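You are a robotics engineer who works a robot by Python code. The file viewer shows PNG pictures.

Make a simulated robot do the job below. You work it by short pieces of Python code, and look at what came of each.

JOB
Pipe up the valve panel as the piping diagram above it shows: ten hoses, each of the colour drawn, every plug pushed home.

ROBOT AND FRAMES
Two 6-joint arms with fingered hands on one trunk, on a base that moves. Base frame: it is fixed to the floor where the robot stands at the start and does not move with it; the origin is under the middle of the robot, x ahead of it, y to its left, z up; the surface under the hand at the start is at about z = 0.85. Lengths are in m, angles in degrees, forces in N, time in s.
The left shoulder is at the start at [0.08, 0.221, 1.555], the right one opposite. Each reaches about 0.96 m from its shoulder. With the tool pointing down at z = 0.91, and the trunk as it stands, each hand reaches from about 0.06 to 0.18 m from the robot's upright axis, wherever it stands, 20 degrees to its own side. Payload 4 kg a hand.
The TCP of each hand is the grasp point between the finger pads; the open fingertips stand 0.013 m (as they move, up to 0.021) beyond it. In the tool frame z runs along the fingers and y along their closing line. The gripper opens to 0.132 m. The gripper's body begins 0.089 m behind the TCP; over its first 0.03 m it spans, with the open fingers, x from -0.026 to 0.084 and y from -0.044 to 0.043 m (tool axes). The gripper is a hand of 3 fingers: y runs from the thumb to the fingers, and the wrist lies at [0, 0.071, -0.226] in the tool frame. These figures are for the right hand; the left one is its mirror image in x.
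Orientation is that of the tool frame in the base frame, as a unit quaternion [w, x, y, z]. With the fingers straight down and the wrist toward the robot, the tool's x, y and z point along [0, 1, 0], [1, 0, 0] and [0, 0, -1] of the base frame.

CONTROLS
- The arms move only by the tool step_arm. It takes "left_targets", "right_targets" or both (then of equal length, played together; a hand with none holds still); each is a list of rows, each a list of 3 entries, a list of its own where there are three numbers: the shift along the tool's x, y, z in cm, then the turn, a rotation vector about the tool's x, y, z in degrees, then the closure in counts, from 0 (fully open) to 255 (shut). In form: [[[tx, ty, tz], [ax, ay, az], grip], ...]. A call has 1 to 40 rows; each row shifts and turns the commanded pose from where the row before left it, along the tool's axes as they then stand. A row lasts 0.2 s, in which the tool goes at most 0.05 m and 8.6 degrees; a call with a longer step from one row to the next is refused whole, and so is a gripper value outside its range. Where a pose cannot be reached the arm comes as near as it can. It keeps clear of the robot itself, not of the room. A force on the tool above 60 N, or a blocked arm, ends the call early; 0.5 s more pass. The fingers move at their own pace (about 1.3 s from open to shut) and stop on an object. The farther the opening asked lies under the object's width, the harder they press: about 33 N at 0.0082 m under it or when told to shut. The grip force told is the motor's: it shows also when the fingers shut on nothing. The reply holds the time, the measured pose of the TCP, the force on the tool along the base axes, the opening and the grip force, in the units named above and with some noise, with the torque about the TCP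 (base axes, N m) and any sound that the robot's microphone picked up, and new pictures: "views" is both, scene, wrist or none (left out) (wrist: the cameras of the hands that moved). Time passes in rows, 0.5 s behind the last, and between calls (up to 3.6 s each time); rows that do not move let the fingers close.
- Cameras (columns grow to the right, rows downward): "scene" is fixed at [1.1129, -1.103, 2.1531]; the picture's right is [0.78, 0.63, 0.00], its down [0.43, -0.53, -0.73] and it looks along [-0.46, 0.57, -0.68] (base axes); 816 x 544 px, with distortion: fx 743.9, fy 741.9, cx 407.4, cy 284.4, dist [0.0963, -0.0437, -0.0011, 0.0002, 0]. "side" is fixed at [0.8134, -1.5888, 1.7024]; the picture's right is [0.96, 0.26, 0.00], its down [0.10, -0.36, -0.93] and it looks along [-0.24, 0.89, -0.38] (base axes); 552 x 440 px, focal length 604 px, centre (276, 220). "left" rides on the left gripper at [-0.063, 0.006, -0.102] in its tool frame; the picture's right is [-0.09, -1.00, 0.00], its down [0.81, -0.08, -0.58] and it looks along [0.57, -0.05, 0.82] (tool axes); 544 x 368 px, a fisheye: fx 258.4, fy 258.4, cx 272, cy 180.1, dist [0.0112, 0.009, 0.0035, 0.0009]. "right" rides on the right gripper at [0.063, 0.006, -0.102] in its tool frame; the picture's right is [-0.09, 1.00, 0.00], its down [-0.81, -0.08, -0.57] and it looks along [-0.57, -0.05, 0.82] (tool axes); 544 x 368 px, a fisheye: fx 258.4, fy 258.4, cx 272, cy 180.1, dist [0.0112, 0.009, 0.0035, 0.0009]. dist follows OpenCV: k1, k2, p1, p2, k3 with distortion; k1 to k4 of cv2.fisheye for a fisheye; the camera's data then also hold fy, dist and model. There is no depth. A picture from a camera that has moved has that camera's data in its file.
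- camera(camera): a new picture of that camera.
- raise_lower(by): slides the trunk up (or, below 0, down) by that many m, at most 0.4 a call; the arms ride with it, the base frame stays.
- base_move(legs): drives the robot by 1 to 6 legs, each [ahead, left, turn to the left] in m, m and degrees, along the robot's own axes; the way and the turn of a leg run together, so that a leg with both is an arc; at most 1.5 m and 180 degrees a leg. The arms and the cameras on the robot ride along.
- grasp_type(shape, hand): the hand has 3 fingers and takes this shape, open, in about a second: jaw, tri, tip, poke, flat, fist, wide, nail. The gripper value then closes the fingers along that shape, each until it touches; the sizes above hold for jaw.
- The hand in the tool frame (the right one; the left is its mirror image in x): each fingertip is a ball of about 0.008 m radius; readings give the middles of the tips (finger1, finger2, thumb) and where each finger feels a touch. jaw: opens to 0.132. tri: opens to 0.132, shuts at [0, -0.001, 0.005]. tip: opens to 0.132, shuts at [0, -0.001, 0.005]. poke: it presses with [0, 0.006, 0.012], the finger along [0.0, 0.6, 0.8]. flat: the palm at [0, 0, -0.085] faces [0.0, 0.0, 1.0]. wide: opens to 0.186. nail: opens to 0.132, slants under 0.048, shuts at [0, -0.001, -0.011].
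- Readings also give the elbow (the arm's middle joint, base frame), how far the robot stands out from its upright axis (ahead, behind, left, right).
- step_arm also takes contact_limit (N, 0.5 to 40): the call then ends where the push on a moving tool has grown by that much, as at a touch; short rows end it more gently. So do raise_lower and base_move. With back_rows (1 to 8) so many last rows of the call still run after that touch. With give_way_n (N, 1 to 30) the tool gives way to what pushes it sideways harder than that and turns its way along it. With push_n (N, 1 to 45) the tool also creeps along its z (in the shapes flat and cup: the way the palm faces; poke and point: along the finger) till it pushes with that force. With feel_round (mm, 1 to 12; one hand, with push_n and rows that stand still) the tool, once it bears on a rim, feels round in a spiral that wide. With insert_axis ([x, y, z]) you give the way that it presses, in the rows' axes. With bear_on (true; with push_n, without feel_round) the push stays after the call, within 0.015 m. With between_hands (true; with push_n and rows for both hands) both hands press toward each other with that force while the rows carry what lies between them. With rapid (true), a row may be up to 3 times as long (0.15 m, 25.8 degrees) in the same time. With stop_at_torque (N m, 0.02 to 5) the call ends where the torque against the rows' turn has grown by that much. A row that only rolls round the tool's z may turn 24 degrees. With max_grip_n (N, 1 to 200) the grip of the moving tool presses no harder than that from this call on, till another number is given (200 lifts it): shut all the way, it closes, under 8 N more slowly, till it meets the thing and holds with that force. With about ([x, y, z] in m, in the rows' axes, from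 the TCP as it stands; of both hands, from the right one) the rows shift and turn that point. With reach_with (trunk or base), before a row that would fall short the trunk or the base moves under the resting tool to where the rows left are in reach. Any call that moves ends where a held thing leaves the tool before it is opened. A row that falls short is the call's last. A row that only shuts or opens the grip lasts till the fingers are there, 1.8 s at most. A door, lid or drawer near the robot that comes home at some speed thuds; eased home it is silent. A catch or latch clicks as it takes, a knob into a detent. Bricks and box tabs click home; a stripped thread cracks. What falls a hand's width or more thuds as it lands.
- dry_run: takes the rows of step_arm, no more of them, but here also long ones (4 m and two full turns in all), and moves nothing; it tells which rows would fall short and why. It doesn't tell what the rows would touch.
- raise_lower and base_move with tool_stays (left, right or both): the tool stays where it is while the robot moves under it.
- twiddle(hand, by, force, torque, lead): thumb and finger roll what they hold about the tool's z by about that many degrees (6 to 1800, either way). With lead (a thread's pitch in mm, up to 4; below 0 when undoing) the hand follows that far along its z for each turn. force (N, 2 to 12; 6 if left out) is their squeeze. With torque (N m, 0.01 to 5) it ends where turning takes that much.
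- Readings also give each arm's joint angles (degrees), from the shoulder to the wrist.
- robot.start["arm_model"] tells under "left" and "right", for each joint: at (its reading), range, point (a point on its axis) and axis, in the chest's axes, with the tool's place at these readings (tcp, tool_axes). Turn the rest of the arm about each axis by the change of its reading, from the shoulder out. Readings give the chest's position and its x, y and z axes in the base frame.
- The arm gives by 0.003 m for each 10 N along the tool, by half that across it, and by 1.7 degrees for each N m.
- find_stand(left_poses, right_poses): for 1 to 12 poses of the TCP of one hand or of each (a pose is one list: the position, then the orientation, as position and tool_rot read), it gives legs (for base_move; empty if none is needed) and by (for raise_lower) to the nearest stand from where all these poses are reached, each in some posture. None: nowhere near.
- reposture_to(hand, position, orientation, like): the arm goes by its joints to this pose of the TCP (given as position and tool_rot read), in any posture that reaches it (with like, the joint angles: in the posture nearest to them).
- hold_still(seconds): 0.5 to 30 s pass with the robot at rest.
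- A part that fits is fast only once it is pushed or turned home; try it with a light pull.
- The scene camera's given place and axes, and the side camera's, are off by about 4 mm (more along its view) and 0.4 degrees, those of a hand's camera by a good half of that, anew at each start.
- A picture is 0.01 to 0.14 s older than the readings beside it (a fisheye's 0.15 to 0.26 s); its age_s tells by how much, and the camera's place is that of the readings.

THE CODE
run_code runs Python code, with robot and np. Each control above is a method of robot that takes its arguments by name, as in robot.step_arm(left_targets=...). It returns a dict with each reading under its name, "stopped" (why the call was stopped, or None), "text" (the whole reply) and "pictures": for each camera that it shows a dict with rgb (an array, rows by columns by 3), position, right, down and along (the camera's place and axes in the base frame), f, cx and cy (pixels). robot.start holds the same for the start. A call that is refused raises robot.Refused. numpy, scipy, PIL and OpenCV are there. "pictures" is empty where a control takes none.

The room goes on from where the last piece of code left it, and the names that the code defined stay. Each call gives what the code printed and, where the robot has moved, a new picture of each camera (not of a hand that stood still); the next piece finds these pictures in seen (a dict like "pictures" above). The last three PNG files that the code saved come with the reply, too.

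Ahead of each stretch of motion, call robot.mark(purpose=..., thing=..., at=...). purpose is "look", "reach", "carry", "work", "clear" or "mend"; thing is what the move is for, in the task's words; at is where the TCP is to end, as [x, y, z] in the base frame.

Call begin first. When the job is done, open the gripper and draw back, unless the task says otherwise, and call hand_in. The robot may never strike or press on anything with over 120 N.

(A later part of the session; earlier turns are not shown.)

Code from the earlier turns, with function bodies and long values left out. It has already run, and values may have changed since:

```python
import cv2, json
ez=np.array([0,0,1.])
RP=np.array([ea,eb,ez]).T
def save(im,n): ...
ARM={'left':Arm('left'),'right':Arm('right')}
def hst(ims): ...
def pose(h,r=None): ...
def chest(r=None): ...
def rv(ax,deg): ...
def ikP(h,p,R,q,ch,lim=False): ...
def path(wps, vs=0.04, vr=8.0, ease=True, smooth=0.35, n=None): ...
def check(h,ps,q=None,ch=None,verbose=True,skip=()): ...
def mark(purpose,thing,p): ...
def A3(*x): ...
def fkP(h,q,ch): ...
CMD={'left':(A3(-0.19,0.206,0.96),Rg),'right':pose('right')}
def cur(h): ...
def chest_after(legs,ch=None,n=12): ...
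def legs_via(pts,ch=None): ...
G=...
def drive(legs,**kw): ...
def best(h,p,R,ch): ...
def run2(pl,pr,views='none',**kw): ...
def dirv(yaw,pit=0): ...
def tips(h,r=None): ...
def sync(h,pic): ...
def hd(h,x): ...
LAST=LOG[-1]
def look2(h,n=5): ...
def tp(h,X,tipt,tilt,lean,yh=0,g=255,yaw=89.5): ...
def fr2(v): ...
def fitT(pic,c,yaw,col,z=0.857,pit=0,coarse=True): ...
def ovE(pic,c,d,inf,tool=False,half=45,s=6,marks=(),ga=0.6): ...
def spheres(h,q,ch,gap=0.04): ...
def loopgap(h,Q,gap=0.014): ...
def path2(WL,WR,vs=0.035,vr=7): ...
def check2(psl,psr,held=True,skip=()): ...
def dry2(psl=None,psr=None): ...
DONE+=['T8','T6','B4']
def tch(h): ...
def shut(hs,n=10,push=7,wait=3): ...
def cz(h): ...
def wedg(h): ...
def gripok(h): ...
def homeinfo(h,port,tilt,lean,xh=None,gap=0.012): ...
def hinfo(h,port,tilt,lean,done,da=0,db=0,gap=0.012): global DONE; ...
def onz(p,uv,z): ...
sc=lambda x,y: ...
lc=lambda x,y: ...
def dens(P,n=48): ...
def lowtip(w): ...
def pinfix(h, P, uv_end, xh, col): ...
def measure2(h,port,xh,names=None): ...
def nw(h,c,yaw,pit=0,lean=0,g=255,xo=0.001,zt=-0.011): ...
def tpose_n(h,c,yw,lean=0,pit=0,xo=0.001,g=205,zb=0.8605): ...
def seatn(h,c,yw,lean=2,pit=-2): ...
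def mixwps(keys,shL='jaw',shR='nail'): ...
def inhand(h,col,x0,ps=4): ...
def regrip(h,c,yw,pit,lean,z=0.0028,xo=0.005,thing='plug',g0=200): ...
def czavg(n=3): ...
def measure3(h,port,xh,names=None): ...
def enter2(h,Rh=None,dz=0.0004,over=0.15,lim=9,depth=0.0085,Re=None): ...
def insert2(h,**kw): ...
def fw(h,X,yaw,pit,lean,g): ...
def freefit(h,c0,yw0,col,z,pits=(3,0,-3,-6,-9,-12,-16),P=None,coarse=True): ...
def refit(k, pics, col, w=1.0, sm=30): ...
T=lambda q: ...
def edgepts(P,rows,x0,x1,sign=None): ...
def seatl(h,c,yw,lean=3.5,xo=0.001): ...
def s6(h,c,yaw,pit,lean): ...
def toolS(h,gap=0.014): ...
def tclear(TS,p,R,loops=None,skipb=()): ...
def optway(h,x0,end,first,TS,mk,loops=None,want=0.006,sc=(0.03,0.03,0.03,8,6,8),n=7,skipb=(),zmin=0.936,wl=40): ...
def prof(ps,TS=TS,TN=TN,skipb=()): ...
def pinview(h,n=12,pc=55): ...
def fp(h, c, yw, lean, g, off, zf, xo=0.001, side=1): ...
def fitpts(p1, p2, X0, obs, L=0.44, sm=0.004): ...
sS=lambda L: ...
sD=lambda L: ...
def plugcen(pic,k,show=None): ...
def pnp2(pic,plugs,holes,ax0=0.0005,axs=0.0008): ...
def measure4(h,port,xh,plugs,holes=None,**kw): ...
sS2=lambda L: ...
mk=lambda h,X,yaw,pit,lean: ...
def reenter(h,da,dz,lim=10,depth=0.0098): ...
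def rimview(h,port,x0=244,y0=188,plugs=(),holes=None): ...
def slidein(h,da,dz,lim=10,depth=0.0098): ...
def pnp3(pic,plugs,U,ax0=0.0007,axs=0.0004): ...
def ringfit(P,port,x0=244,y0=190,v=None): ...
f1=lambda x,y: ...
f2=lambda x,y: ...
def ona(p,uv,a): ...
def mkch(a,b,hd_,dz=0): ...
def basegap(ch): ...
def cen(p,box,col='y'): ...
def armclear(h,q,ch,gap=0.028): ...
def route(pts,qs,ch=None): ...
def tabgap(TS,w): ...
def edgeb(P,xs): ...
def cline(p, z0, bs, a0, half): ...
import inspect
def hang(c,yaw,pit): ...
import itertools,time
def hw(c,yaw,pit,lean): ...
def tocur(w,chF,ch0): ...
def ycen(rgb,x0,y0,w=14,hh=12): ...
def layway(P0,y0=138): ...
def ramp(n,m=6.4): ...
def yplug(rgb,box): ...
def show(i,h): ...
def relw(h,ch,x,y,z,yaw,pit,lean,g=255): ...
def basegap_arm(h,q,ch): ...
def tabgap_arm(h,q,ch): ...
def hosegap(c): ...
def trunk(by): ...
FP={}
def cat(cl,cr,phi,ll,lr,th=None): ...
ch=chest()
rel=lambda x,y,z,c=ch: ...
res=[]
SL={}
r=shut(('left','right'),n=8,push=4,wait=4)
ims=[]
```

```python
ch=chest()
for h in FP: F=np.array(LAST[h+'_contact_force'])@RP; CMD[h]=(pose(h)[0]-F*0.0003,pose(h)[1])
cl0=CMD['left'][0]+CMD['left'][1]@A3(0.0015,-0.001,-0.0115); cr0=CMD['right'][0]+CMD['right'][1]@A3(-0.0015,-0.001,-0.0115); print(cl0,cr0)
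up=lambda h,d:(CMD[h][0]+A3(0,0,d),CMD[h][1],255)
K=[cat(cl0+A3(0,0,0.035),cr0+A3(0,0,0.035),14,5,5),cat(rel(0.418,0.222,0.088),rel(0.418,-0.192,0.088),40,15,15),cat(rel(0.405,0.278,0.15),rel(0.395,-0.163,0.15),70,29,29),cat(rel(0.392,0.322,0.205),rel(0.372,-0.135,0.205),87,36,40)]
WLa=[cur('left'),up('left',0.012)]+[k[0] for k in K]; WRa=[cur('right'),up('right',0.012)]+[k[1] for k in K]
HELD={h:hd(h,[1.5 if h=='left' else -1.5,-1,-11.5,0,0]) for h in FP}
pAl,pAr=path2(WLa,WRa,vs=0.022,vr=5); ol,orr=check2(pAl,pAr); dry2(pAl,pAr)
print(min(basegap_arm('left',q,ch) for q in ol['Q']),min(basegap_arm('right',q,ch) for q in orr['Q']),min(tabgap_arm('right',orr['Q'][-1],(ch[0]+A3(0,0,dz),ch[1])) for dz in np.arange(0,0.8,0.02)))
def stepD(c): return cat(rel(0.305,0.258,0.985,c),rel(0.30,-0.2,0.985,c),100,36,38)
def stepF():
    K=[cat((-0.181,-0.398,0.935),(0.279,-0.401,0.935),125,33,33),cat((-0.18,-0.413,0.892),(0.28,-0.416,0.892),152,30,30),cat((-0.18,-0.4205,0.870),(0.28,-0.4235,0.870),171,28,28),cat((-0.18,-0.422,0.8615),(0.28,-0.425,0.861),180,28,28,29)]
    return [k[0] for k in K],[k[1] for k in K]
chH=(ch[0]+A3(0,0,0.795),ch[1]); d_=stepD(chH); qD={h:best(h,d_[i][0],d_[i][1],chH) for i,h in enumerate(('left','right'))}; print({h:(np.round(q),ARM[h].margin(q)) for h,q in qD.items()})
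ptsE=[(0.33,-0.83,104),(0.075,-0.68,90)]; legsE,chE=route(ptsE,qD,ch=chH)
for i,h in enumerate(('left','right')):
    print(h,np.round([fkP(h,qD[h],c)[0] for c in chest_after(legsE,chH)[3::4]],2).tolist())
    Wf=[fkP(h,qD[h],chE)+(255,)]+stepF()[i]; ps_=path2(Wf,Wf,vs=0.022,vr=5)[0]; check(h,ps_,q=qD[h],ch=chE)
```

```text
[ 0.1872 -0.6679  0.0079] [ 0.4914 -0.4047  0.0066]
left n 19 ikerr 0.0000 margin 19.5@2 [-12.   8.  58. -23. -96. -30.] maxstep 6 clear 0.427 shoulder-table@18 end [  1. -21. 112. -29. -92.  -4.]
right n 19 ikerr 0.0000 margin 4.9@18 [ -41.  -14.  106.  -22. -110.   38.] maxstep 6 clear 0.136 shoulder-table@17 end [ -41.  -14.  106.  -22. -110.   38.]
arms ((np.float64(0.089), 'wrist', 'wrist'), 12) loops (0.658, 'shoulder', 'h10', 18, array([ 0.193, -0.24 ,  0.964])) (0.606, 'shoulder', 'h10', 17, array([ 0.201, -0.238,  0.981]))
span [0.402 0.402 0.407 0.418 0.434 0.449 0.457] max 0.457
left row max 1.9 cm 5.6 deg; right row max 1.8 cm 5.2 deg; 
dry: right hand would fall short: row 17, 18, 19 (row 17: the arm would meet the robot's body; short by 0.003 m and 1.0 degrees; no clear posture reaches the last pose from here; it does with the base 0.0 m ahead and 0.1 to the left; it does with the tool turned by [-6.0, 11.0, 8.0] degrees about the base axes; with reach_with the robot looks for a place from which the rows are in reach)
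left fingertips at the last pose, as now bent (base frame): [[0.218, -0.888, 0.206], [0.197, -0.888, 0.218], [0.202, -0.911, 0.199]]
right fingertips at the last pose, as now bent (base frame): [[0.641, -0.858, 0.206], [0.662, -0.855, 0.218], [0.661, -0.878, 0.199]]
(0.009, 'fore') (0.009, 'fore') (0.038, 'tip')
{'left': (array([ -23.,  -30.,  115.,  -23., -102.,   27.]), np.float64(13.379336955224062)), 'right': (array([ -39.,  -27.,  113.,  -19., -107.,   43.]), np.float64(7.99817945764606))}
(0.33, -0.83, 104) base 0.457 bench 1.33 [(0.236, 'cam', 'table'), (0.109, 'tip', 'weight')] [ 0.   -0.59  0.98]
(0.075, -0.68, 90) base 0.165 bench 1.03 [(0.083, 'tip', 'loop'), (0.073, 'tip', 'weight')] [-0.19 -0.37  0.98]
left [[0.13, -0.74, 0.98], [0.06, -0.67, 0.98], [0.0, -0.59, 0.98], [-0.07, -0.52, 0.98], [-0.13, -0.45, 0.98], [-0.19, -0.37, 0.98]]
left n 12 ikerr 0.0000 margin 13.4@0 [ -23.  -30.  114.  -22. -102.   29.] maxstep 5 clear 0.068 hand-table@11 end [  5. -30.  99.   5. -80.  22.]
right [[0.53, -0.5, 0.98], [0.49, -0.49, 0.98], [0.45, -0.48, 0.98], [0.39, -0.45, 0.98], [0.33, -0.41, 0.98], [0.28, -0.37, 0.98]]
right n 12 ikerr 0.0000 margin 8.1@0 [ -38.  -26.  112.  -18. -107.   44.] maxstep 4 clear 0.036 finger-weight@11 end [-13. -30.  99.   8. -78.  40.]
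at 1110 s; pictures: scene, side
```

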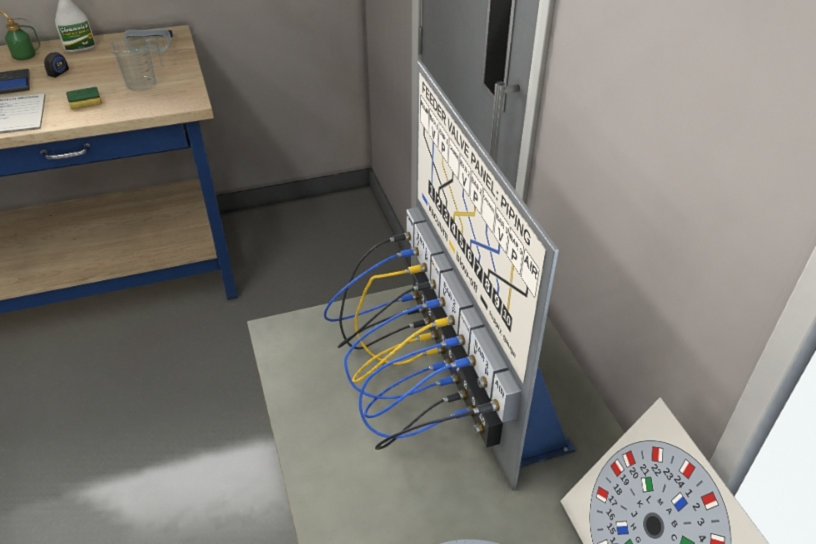

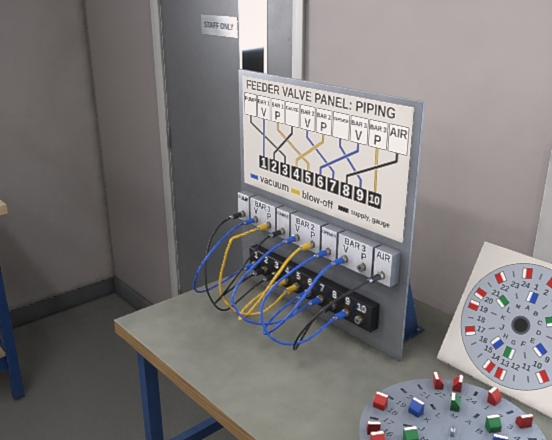

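```python
K=[cat(cl0+A3(0,0,0.035),cr0+A3(0,0,0.035),14,5,5),cat(rel(0.422,0.215,0.085),rel(0.424,-0.2,0.085),40,14,14),cat(rel(0.42,0.245,0.13),rel(0.417,-0.19,0.13),65,24,24),cat(rel(0.415,0.27,0.16),rel(0.408,-0.183,0.16),82,30,31)]
WLa=[cur('left'),up('left',0.012)]+[k[0] for k in K]; WRa=[cur('right'),up('right',0.012)]+[k[1] for k in K]
pAl,pAr=path2(WLa,WRa,vs=0.022,vr=5); ol,orr=check2(pAl,pAr); okA=dry2(pAl,pAr)
print(min(basegap_arm('left',q,ch) for q in ol['Q']),min(basegap_arm('right',q,ch) for q in orr['Q']),min(tabgap_arm('right',orr['Q'][-1],(ch[0]+A3(0,0,dz),ch[1])) for dz in np.arange(0,0.41,0.02)))
def stepD(c): dz=c[0][2]-1.5865; return cat(rel(0.305,0.258,0.985+dz,c),rel(0.30,-0.2,0.985+dz,c),98,36,38)
chM=(ch[0]+A3(0,0,0.398),ch[1]); d_=stepD(chM)
for i,(h,o_) in enumerate((('left',ol),('right',orr))):
    Wd=[fkP(h,o_['Q'][-1],chM)+(255,),d_[i]]; ps_=path2(Wd,Wd,vs=0.022,vr=5)[0]; o=check(h,ps_,q=o_['Q'][-1],ch=chM)
    print(min(tabgap_arm(h,q,chM) for q in o['Q']),min(tabgap_arm(h,o['Q'][-1],(chM[0]+A3(0,0,dz),ch[1])) for dz in np.arange(0,0.41,0.02)))
print(LAST['trunk travel left (down, up)'])
```

```text
left n 17 ikerr 0.0000 margin 16.3@16 [-12. -13.  98. -29. -99.   8.] maxstep 6 clear 0.432 shoulder-table@0 end [-12. -13.  98. -29. -99.   8.]
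right n 17 ikerr 0.0000 margin 8.9@16 [ -28.  -10.   95.  -24. -106.   24.] maxstep 6 clear 0.138 shoulder-table@15 end [ -28.  -10.   95.  -24. -106.   24.]
arms ((np.float64(0.078), 'wrist', 'wrist'), 11) loops (0.663, 'shoulder', 'h10', 0, array([ 0.193, -0.24 ,  0.964])) (0.612, 'shoulder', 'h10', 14, array([ 0.201, -0.238,  0.981]))
span [0.402 0.402 0.408 0.419 0.434 0.451] max 0.453
left row max 1.4 cm 5.6 deg; right row max 1.2 cm 5.2 deg; 
dry: every row is in reach
(0.009, 'fore') (0.01, 'fore') (0.061, 'wrist')
left n 8 ikerr 0.0000 margin 13.9@7 [ -23.  -30.  115.  -23. -101.   26.] maxstep 4 clear 0.229 wrist-table@0 end [ -23.  -30.  115.  -23. -101.   26.]
(0.219, 'wrist') (0.298, 'wrist')
right n 8 ikerr 0.0000 margin 8.3@4 [ -34.  -21.  108.  -21. -107.   35.] maxstep 3 clear 0.076 wrist-table@0 end [ -39.  -27.  113.  -19. -107.   42.]
(0.065, 'wrist') (0.05, 'tip')
[-0.043, 0.797]
at 1110 s; pictures: scene, side
```

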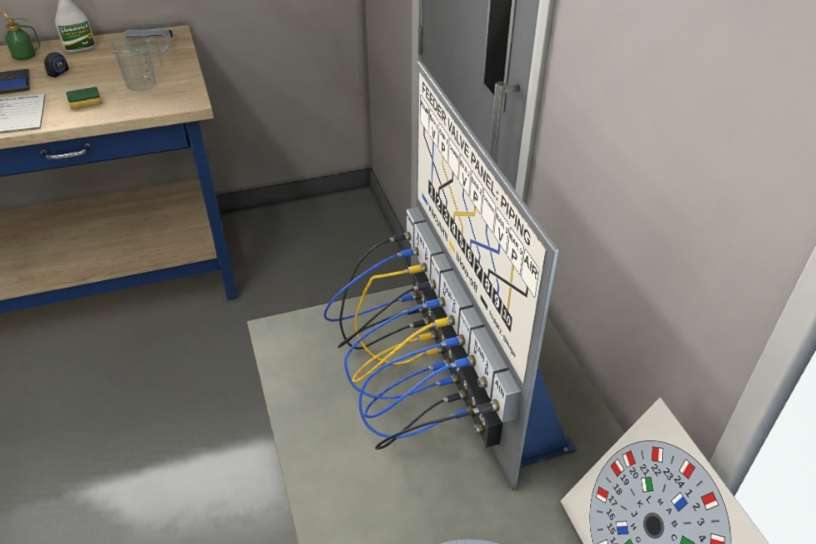

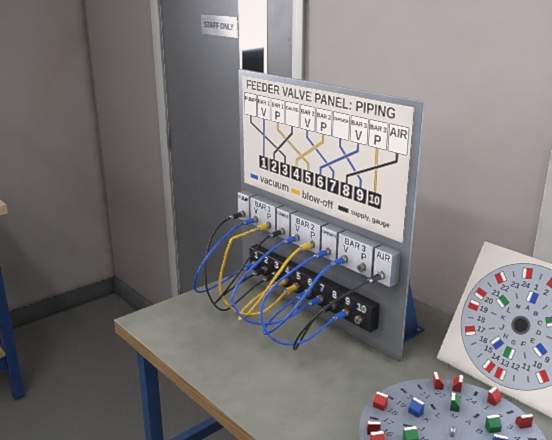

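```python
def both_ok(tag):
    print('--',tag,LAST['clock']); ok=not LAST['stopped']
    for h in('left','right'):
        tch(h); print('   cz %.1f wedge %.0f'%(cz(h),wedg(h))); ok=ok and gripok(h) and LAST[h+'_finger_gap']>0.009
    return ok
def carry_up():
    mark('mend','yellow hose: lift it from the floor to the table',A3(0.28,-0.425,0.85))
    run2(pAl,pAr,max_grip_n=8)
    if not both_ok('lift'): return
    trunk(0.398)
    if not both_ok('trunk 1'): return
    d_=stepD(chest()); pl,pr=path2([cur('left'),d_[0]],[cur('right'),d_[1]],vs=0.028,vr=5); run2(pl,pr,max_grip_n=8)
    if not both_ok('pull in'): return
    trunk(min(0.4,LAST['trunk travel left (down, up)'][1]-0.002))
    if not both_ok('trunk 2'): return
    drive(legs_via(ptsE,chest())); print(chest()[0])
    if not both_ok('drive'): return
    fl,fr=stepF(); pl,pr=path2([cur('left')]+fl,[cur('right')]+fr,vs=0.02,vr=5); run2(pl,pr,max_grip_n=8); both_ok('set down')
    print(pose('left')[0],pose('right')[0],np.array(LAST['left_contact_force'])@RP,np.array(LAST['right_contact_force'])@RP)
carry_up()
```

```text
-- lift 1113.5
left gap 11.8 gf 8.3 tips [[12.5, -10.6], [12.6, -11.0], [-13.8, -14.0]] d [[0.2, -6.1, -0.7], [-0.3, -6.9, -0.8], [-0.2, 6.2, 1.8]]  
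   cz -11.9 wedge 5
right gap 11.9 gf 8.3 tips [[12.5, -11.6], [12.5, -10.8], [-14.2, -12.2]] d [[-0.1, -6.1, 0.4], [1.1, -6.0, -1.7], [-0.4, 7.3, -1.3]]  
   cz -12.7 wedge -8
trunk 0.398 dt 5.5 None [ 0.6074 -0.8685  1.1849] [0.4, -0.8, -0.5] [-0.7, 0.3, 0.9]
-- trunk 1 1119.0
left gap 10.8 gf 7.9 tips [[12.5, -10.6], [12.6, -11.0], [-13.8, -14.0]] d [[0.6, -7.1, -0.6], [-0.4, -6.9, 0.2], [-0.9, 5.8, 2.3]]  
   cz -11.3 wedge 10
right gap 10.9 gf 7.6 tips [[12.5, -11.6], [12.5, -10.8], [-14.2, -11.8]] d [[-0.1, -6.5, 0.6], [0.9, -6.2, 0.0], [0.0, 7.3, -0.3]]  
   cz -11.5 wedge 0
-- pull in 1121.2
left gap 10.8 gf 8.5 tips [[12.5, -10.6], [12.6, -11.0], [-13.8, -14.0]] d [[0.3, -6.5, -0.6], [0.3, -5.6, -0.6], [-0.8, 6.1, 1.5]]  
   cz -12.0 wedge 4
right gap 10.9 gf 7.8 tips [[12.5, -11.6], [12.5, -10.8], [-14.2, -11.8]] d [[0.0, -6.5, 0.8], [0.5, -4.6, 0.1], [0.0, 7.3, -0.4]]  
   cz -11.5 wedge 0
trunk 0.397 dt 5.5 None [ 0.6071 -0.8696  1.5816] [0.3, 0.1, 0.2] [-0.7, -0.3, 0.5]
-- trunk 2 1126.7
left gap 10.5 gf 8.2 tips [[12.5, -10.6], [12.6, -11.0], [-13.8, -14.0]] d [[0.7, -6.6, -0.8], [0.3, -6.1, -0.4], [-0.6, 6.5, 2.2]]  
   cz -11.6 wedge 7
right gap 11.0 gf 8.2 tips [[12.5, -11.6], [12.5, -10.8], [-13.9, -12.5]] d [[-0.2, -6.6, 1.0], [0.6, -5.2, -1.0], [0.8, 6.9, -0.1]]  
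   cz -11.9 wedge -1
[ 0.0736 -0.6823  1.5829]
-- drive 1130.5
left gap 10.5 gf 8.6 tips [[12.5, -10.6], [12.6, -11.0], [-13.8, -14.0]] d [[1.3, -6.2, 0.4], [0.1, -5.3, -0.1], [-0.4, 7.6, 2.3]]  
   cz -11.2 wedge 9
right gap 10.9 gf 7.3 tips [[12.5, -11.6], [12.5, -10.8], [-13.9, -12.5]] d [[-0.1, -6.6, 0.2], [0.6, -6.3, 0.0], [-0.1, 7.4, 0.5]]  
   cz -11.6 wedge 2
-- set down 1134.2
left gap 10.5 gf 8.1 tips [[12.5, -10.6], [12.6, -11.0], [-13.8, -14.0]] d [[0.3, -6.6, 0.0], [0.1, -5.5, 0.4], [-0.4, 6.7, 2.1]]  
   cz -11.2 wedge 10
right gap 10.9 gf 8.1 tips [[12.5, -11.6], [12.5, -10.8], [-13.9, -12.5]] d [[-1.1, -6.6, 0.5], [0.4, -5.2, -0.8], [0.2, 6.4, 0.0]]  
   cz -11.9 wedge -1
[-0.1846 -0.4134  0.8516] [ 0.2819 -0.4172  0.8509] [-0.2335 -0.7453  0.5   ] [-0.7135 -1.2926 -0.5   ]
at 1134 s; pictures: scene, right, left, side
```

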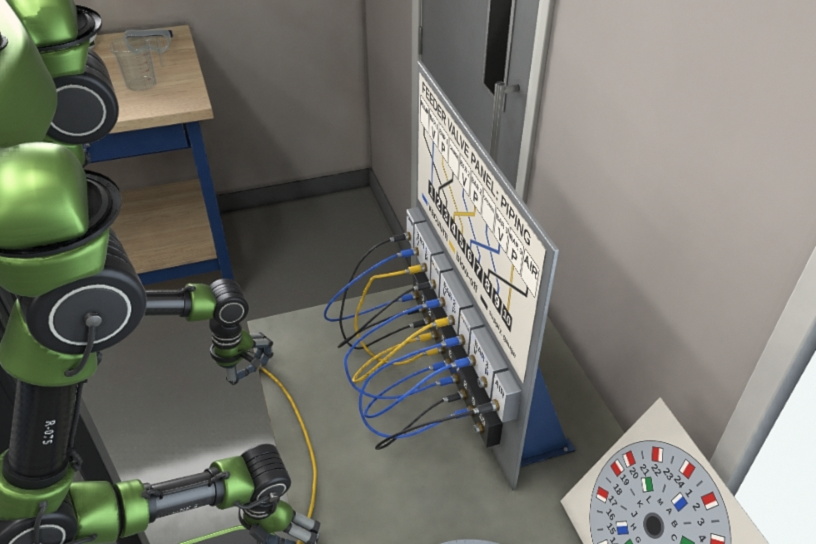

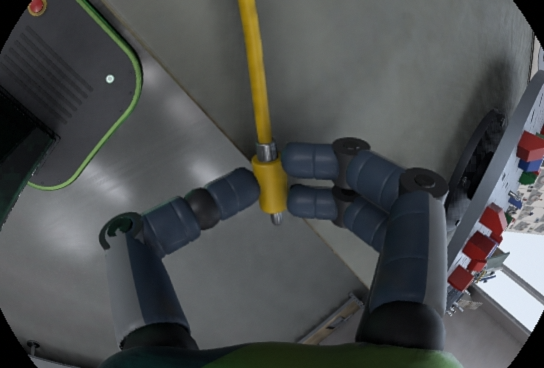

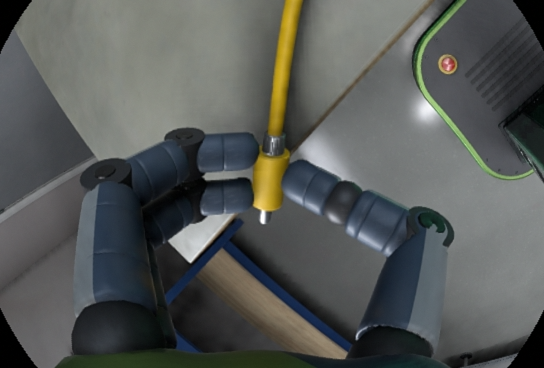

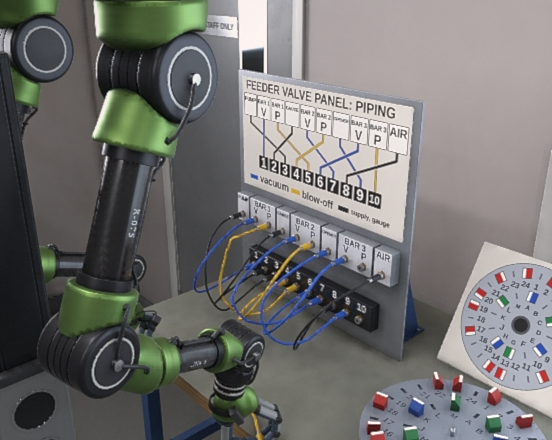

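```python
ims=[]; IH={}
for h in('left','right'):
    xh,c,inf,im,P_=inhand(h,'y',[1.0 if h=='left' else -1.0,-0.5,-12.3,0,2]); ims.append(im); IH[h]=(xh,c,P_)
    print(h,'edge',[np.round(onz(P_,px,0.85),4).tolist() for px in (((300,144),(340,101),(400,37)) if h=='left' else ((240,152),(200,108),(150,55),(320,240)))],tips(h))
save(hst(ims),'a.png')
save(hst([cv2.resize(G(IH[h][2]['rgb'][60:260,170:370],0.8),None,fx=4,fy=4,interpolation=cv2.INTER_CUBIC) for h in IH]),'b.png')
```

```text
left tool [  0.3  -0.3 -12.4   1.   -2.4] bloom -0.01 rms 0.5 plug [-0.1802 -0.419   0.8617] yaw -151.0 pitch 2.5
left edge [[-0.1644, -0.4189, 0.85], [-0.1383, -0.4192, 0.85], [-0.1057, -0.4197, 0.85]] [[-0.1773 -0.4025  0.8668]
 [-0.198  -0.4139  0.8672]
 [-0.1761 -0.4301  0.8575]]
right tool [  1.4  -0.6 -12.3   2.1  -0.6] bloom -0.21 rms 0.36 plug [ 0.2758 -0.4228  0.8613] yaw -27.6 pitch 1.5
right edge [[0.2605, -0.4236, 0.85], [0.2331, -0.4231, 0.85], [0.205, -0.4231, 0.85], [0.3575, -0.4258, 0.85]] [[ 0.2748 -0.4069  0.867 ]
 [ 0.2958 -0.4181  0.8663]
 [ 0.2734 -0.4332  0.8554]]
at 1134 s; pictures: a.png, b.png
```

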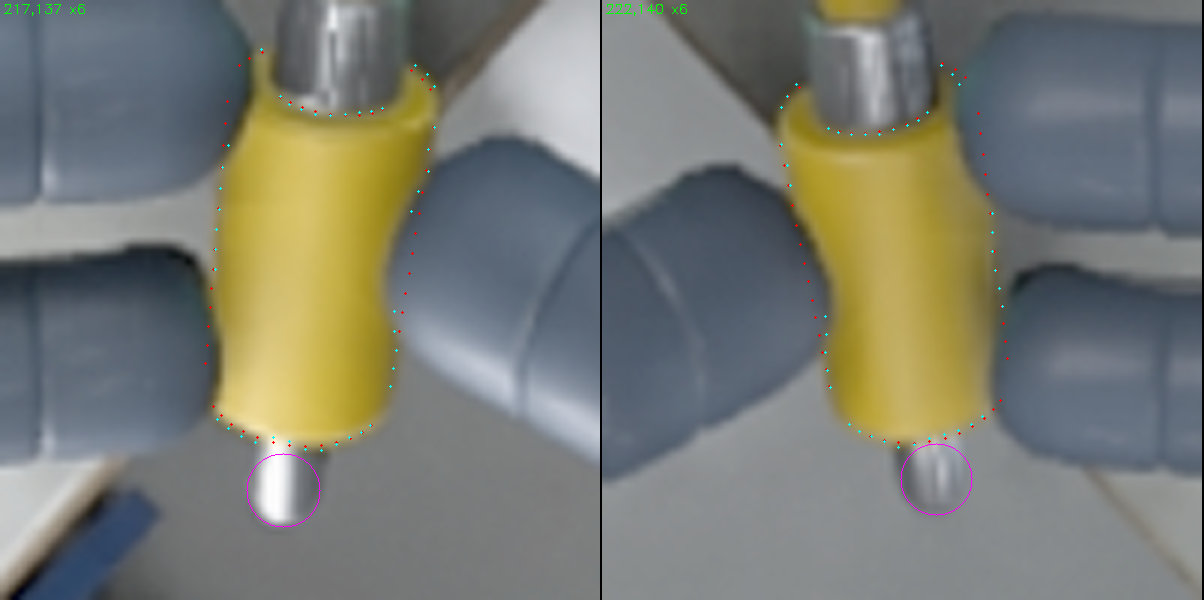

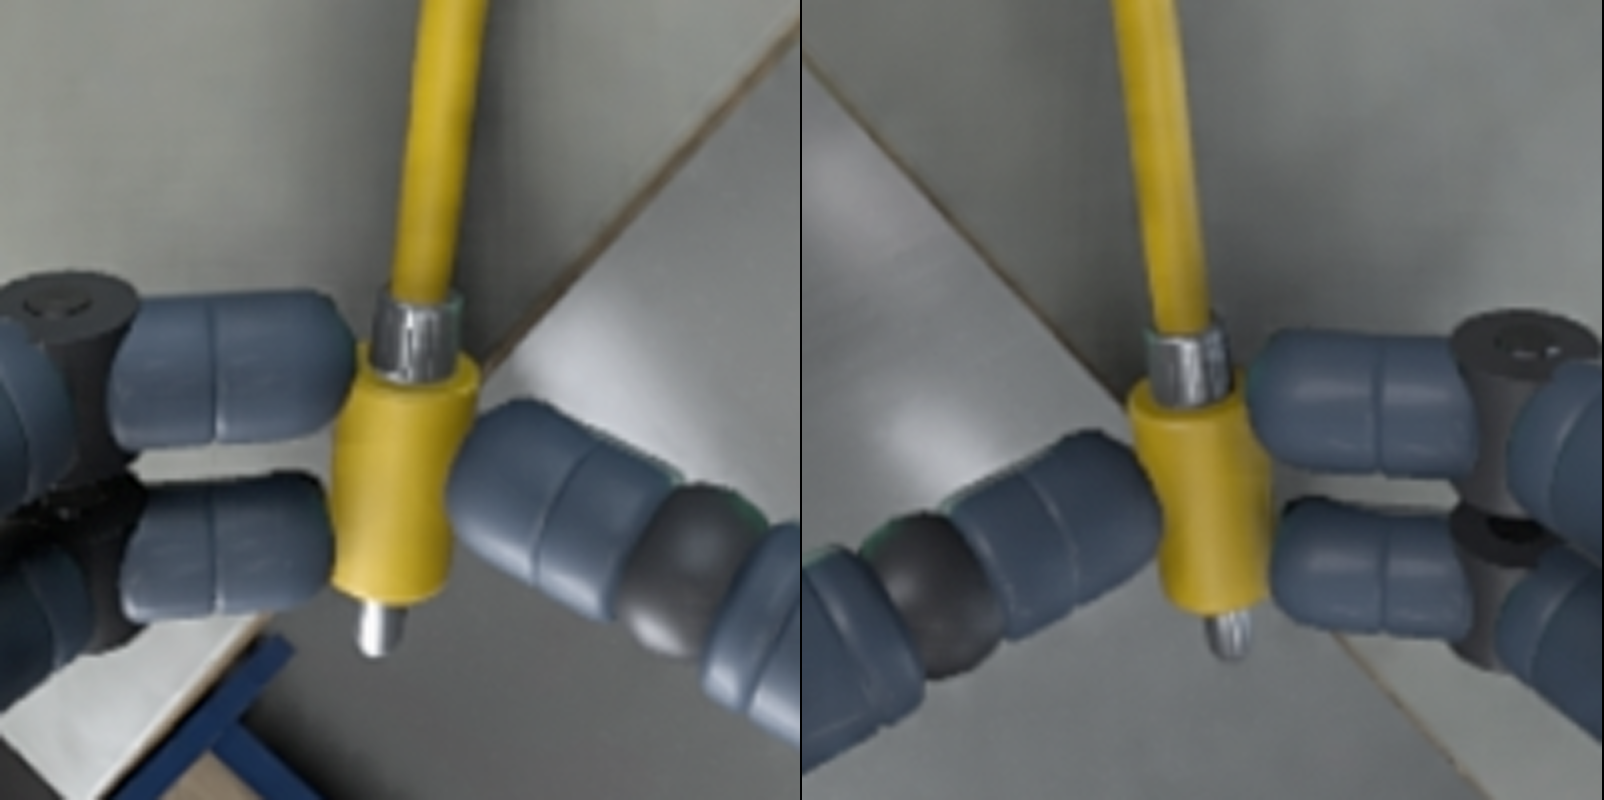

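```python
pp={}
for h,tb,tz in(('left',-0.4228,0.8575),('right',-0.4268,0.8571)):
    xh,c,P_=IH[h]; sync(h,P_); p,R=CMD[h]; p1=p+A3(0,tb-c[1],tz-c[2]); pp[h]=[(p+A3(0,(tb-c[1])*0.7,(tz-c[2])*0.35),R,255),(p+A3(0,tb-c[1],(tz-c[2])*0.8),R,255),(p1,R,255),(p1,R,255)]
mark('mend','yellow hose: set both plugs on the table edge',pp['right'][-1][0]); r=run2(pp['left'],pp['right'],max_grip_n=8); both_ok('down')
print(np.array(r['left_contact_force'])@RP,np.array(r['right_contact_force'])@RP,pose('left')[0],pose('right')[0])
ims=[]
for h in('left','right'):
    xh,c,inf,im,P_=inhand(h,'y',[1.0 if h=='left' else -1.0,-0.5,-12.3,0,2]); ims.append(im); IH[h]=(xh,c,P_)
if all(abs(IH[h][1][1]-tb)<0.0018 and IH[h][1][2]<0.8592 for h,tb in(('left',-0.4228),('right',-0.4268))):
    for h in pp:
        p,R=CMD[h]; sx=1 if h=='left' else -1; p2=p+R@A3(-sx*0.003,0,-0.0175)
        pp[h]=[(p,R,214),(p,R,203),(p,R,196),(p+(p2-p)*0.4,R,193),(p+(p2-p)*0.8,R,190),(p2,R,188)]
    mark('reach','yellow hose, both plugs: open for a deeper grip',pp['right'][-1][0]); r=run2(pp['left'],pp['right']); print(r['stopped'],r.get('heard'))
else: print('not opened')
save(hst(ims),'a.png')
```

```text
-- down 1135.3
left gap 10.6 gf 7.9 tips [[12.7, -11.1], [12.6, -11.0], [-13.8, -14.0]] d [[1.2, -5.4, 0.1], [1.0, -5.4, -0.4], [-0.8, 6.9, 3.1]]  
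   cz -11.1 wedge 11
right gap 11.6 gf 7.8 tips [[13.1, -10.6], [12.5, -10.8], [-12.7, -13.4]] d [[-1.8, -6.4, -0.1], [0.7, -4.2, 0.5], [-0.3, 7.1, 0.6]]  
   cz -11.7 wedge 4
[-0.5548  1.7839  3.9   ] [0.7845 2.2901 5.4   ] [-0.184  -0.4171  0.8496] [ 0.2812 -0.4201  0.8475]
left tool [  0.6   0.3 -12.4   0.   -0.7] bloom 0.06 rms 0.53 plug [-0.1806 -0.4217  0.8617] yaw -151.0 pitch 0.5
right tool [  0.8   0.3 -12.3   0.8   0.7] bloom -0.03 rms 0.38 plug [ 0.2765 -0.4245  0.8596] yaw -28.1 pitch -0.3
not opened
at 1135 s; pictures: scene, side, a.png
```

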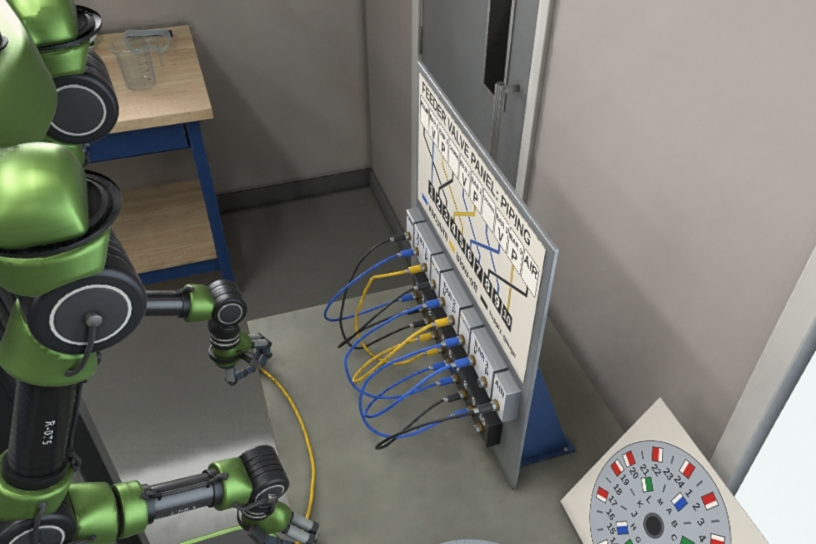

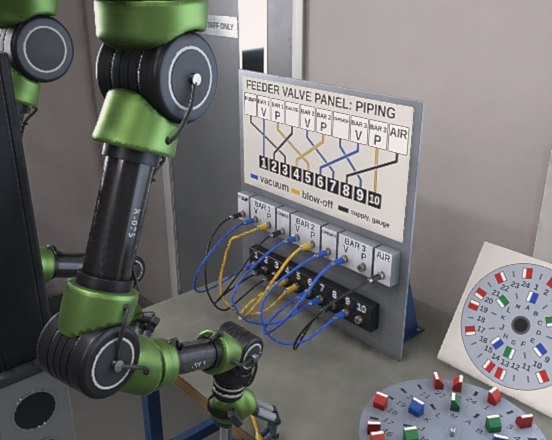

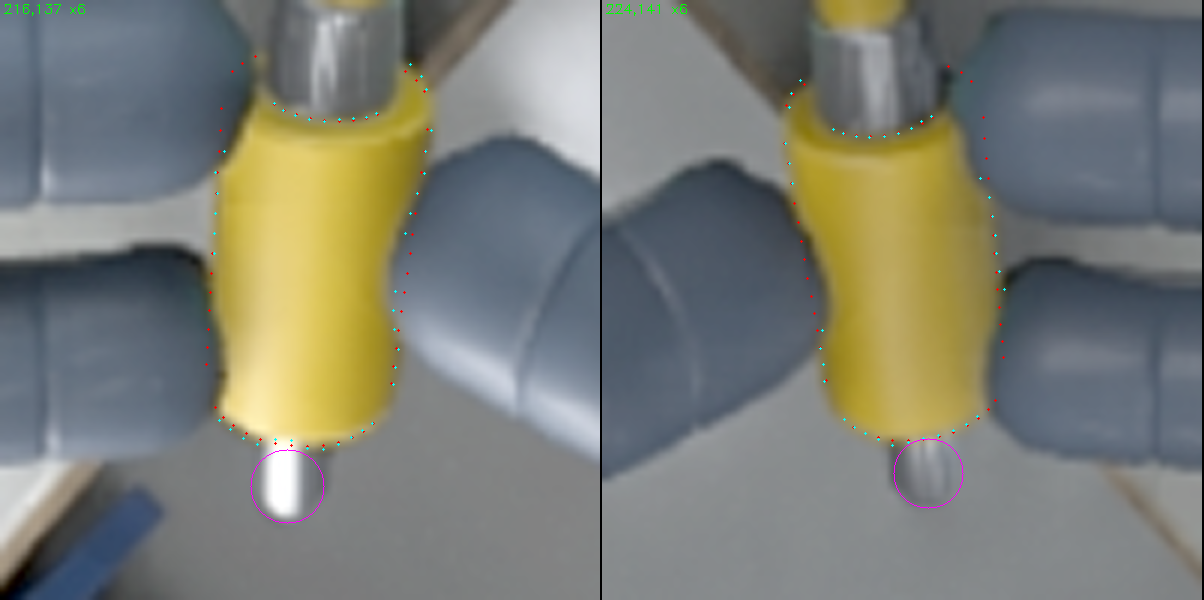

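```python
pp={}
for h,db,dz in(('left',-0.0003,0.0009),('right',-0.001,0.001)):
    p,R=CMD[h]; p=p+A3(0,db,dz); sx=1 if h=='left' else -1; p2=p+A3(0,0,0.0005)+R@A3(-sx*0.003,0,-0.0165)
    pp[h]=[(p,R,255),(p,R,228),(p,R,216),(p,R,206),(p,R,197),(p+(p2-p)*0.35,R,193),(p+(p2-p)*0.75,R,190),(p2,R,188)]
mark('reach','yellow hose, both plugs: open for a deeper grip',pp['right'][-1][0]); r=run2(pp['left'],pp['right']); print(r['stopped'],r.get('heard'))
ims=[]; FE={}
for h,z in(('left',0.8572),('right',0.8568)):
    tch(h); c0=IH[h][1]; c,yw,pt,im=freefit(h,A3(c0[0],c0[1],z),209 if h=='left' else -28,'y',z); ims.append(im); FE[h]=(c,yw,pt)
save(hst(ims),'a.png')
```

```text
None None
left gap 34.2 gf 0.0 tips [[25.3, -10.6], [25.4, -9.9], [-26.4, -12.1]] d [None, None, None]  
[(3, 0.37, np.float64(0.7)), (0, 0.38, np.float64(0.84)), (-3, 0.52, np.float64(0.95)), (-6, 0.64, np.float64(0.97)), (-9, 0.7, np.float64(0.86)), (-12, 0.52, np.float64(0.67)), (-16, 0.59, np.float64(0.91))]
left plug [-0.1845 -0.4243  0.8572] yaw 204.8 pit 3 bloom 0.7 tool [7.3 0.8 7. ]
right gap 34.6 gf 0.0 tips [[24.7, -10.7], [25.0, -12.0], [-25.3, -12.1]] d [None, None, None]  
[(3, 0.34, np.float64(0.69)), (0, 0.33, np.float64(1.04)), (-3, 0.5, np.float64(1.43)), (-6, 0.67, np.float64(1.89)), (-9, 0.76, np.float64(2.56)), (-12, 0.77, np.float64(3.79)), (-16, 0.55, np.float64(1.31))]
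right plug [ 0.278  -0.4276  0.8568] yaw -25.2 pit 0 bloom 1.04 tool [-6.  -1.1  6.3]
at 1138 s; pictures: scene, right, left, side, a.png
```

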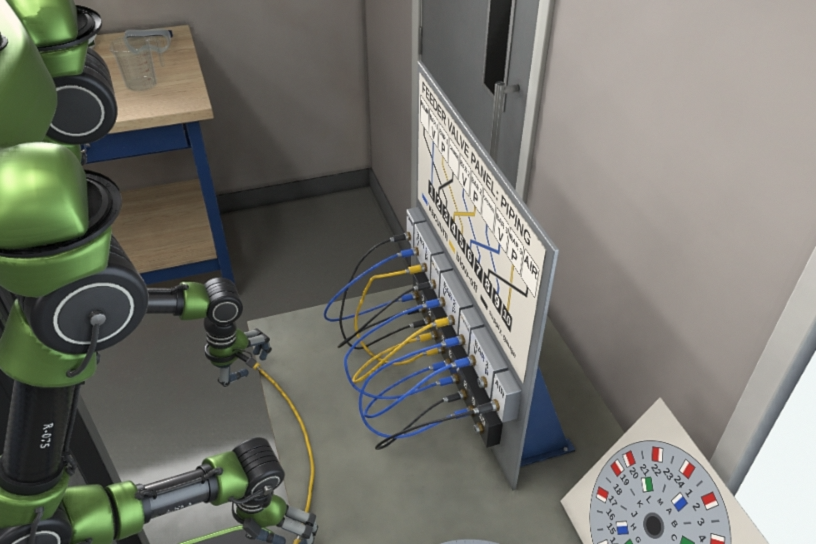

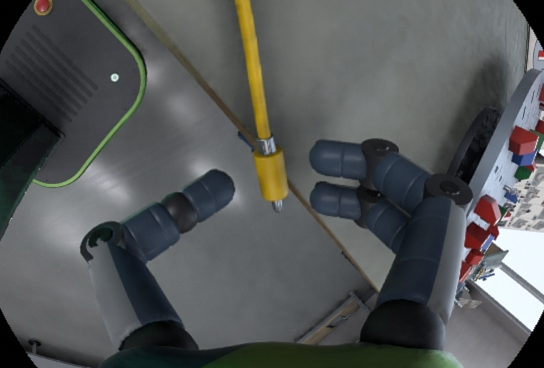

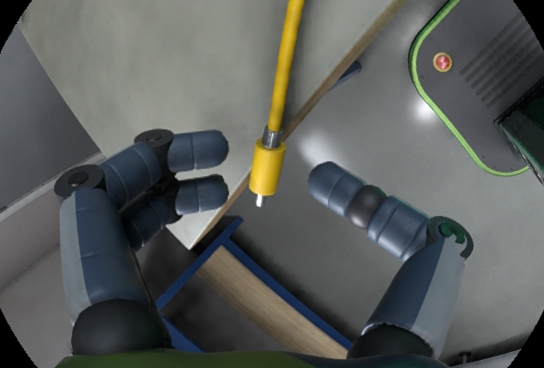

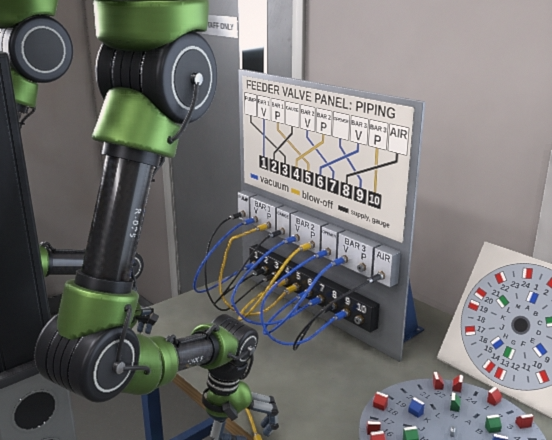

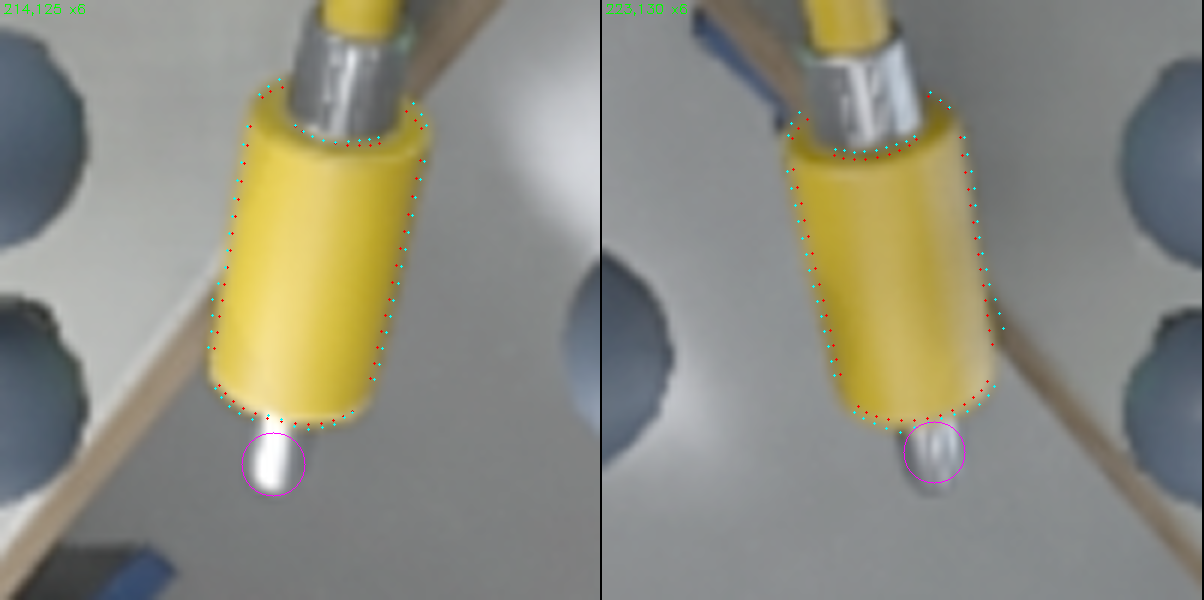

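```python
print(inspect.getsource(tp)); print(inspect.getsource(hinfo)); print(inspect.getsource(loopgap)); print(sorted(DONE))
for lean in(0,8,16,25,35,42,50,58):
    for tilt in(2,6.5,12):
        print('R B10',lean,tilt,homeinfo('right','B10',tilt,lean))
for lean in(-10,0,8,14,22,30):
    for tilt in(0,3,7):
        print('L T9',lean,tilt,homeinfo('left','T9',tilt,lean))
```

```text
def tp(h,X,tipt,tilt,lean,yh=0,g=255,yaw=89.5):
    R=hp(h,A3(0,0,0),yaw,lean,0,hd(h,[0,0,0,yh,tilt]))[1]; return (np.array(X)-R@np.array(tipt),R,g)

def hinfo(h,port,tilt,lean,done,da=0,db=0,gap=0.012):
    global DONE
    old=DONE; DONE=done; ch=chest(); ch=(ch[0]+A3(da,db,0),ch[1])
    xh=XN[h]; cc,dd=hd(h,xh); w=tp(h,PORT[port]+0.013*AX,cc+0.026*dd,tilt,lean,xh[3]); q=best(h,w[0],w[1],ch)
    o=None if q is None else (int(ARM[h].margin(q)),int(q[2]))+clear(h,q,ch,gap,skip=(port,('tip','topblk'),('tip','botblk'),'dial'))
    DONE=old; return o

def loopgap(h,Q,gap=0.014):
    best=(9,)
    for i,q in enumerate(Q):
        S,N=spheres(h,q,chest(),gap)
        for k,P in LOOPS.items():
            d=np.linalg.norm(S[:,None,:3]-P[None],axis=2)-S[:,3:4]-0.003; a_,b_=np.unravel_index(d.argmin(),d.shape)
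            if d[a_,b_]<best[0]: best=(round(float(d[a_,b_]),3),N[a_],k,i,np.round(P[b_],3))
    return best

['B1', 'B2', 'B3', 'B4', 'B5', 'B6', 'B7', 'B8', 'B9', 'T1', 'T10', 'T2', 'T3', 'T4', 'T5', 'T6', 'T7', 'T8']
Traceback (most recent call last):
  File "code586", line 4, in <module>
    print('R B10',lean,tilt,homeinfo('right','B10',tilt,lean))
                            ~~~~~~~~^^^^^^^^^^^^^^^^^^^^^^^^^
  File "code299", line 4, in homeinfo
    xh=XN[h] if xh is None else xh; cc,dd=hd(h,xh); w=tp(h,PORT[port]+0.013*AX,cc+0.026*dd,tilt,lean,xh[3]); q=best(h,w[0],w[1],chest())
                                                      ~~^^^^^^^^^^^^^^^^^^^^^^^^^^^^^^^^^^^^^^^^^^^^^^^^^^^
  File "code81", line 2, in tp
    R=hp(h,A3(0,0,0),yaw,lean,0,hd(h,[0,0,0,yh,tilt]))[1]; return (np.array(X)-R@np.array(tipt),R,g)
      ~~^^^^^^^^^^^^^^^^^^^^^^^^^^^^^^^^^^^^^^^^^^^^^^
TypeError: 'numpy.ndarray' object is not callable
at 1138 s; pictures: none, as the robot has not moved
```

```python
import linecache,ast,re
names=sorted([k for k in linecache.cache if k.startswith('code')],key=lambda k:int(k[4:])); print(len(names),names[:3],names[-3:])
DEFS={}
for k in names:
    src=''.join(linecache.getlines(k))
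    try: tree=ast.parse(src)
    except Exception as e: continue
    for nd in tree.body:
        if isinstance(nd,ast.FunctionDef): DEFS.setdefault(nd.name,[]).append((k,ast.get_source_segment(src,nd)))
        elif isinstance(nd,ast.Assign) and isinstance(nd.value,ast.Lambda) and isinstance(nd.targets[0],ast.Name): DEFS.setdefault(nd.targets[0].id,[]).append((k,ast.get_source_segment(src,nd)))
print('not callable now:',[(n_,v[-1][0]) for n_,v in DEFS.items() if not callable(globals().get(n_))])
print('redefined in this stretch:',[(n_,[x[0] for x in v]) for n_,v in DEFS.items() if len(v)>1 and int(v[-1][0][4:])>545])
for k,s_ in DEFS.get('hp',[]): print(k,s_)
```

```text
588 ['code0', 'code1', 'code2'] ['code585', 'code586', 'code587']
not callable now: [('B', 'code2'), ('C', 'code2'), ('cv', 'code5'), ('g', 'code16'), ('Rl', 'code33'), ('op', 'code43'), ('hp', 'code73'), ('hl', 'code292')]
redefined in this stretch: [('show', ['code7', 'code566']), ('hang', ['code13', 'code548']), ('layway', ['code556', 'code558']), ('stepD', ['code580', 'code581'])]
code73 def hp(h,c,yaw,lean=0,pit=0,held=None,g=255):
    cc,dd=held or HELD[h]; ex=A3(1 if h=='left' else -1,0,0)
    ax=np.cross(dd,ex); Rc=Rot.from_rotvec(ax/max(np.linalg.norm(ax),1e-9)*np.arcsin(min(1,np.linalg.norm(ax)))).as_matrix()
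    R=rv(dirv(yaw,pit),lean if h=='right' else -lean)@gR(h,yaw,pit,0)@Rc
    return (np.array(c,float)-R@cc,R,g)
at 1138 s; pictures: none, as the robot has not moved
```

```python
exec(DEFS['hp'][-1][1]); show2=show; exec(DEFS['show'][0][1]); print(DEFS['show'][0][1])
for lean in(0,8,16,25,35,42,50,58):
    for tilt in(2,6.5,12):
        print('R B10',lean,tilt,homeinfo('right','B10',tilt,lean))
for lean in(-10,0,8,14,22,30):
    for tilt in(0,3,7):
        print('L T9',lean,tilt,homeinfo('left','T9',tilt,lean))
```

```text
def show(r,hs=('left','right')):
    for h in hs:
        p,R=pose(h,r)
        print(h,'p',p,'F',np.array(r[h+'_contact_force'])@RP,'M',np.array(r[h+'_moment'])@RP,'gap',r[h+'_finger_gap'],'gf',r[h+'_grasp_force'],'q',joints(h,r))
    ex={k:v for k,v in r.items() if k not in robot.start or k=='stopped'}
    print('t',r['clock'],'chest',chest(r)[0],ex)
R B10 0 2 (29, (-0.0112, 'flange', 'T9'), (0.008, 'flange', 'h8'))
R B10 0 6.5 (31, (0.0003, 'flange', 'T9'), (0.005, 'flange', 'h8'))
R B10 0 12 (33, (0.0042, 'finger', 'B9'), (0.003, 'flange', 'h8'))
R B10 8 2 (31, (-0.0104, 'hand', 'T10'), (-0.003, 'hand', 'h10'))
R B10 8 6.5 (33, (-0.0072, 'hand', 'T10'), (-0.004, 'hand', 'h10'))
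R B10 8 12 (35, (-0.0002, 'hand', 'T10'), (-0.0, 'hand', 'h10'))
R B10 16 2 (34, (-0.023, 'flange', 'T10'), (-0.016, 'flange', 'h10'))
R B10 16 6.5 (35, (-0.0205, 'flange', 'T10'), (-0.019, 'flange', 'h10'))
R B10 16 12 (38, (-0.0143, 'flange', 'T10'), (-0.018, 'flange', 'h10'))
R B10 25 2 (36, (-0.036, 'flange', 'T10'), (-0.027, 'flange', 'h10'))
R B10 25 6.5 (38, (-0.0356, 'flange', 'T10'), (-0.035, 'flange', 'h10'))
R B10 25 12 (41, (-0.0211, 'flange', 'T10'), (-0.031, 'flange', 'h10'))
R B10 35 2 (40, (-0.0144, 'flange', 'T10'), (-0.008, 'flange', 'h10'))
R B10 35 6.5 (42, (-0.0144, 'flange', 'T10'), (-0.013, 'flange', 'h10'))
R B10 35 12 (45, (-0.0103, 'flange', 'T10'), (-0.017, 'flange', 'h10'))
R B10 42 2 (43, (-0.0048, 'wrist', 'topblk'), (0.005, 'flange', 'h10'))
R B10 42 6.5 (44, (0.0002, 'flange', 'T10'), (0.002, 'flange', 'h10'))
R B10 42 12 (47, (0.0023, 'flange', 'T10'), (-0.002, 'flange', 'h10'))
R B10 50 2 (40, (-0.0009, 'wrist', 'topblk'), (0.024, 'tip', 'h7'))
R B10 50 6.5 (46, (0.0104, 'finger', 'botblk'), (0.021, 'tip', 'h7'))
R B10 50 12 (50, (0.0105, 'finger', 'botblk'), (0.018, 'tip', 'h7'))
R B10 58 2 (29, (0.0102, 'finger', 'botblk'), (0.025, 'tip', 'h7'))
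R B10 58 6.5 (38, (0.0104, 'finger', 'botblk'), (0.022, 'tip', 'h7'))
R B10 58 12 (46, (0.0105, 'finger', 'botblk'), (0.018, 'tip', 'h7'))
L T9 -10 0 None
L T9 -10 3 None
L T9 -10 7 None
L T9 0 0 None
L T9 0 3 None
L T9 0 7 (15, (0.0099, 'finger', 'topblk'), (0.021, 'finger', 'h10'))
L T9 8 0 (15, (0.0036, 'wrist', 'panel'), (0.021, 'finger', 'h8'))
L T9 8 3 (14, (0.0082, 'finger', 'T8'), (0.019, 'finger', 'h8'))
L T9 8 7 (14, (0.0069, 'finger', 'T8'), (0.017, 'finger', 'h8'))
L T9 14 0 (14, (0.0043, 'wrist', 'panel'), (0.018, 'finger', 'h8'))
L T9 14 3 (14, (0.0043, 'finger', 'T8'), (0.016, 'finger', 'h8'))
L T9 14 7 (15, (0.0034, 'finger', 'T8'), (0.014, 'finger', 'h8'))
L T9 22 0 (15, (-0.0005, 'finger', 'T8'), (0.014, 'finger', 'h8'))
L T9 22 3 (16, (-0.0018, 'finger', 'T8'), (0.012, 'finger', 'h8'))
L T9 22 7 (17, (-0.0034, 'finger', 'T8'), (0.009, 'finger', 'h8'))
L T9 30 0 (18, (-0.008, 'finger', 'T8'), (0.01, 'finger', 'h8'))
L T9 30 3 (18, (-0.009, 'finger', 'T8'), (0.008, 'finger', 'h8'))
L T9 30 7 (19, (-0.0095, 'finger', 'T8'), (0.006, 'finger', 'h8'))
at 1138 s; pictures: none, as the robot has not moved
```

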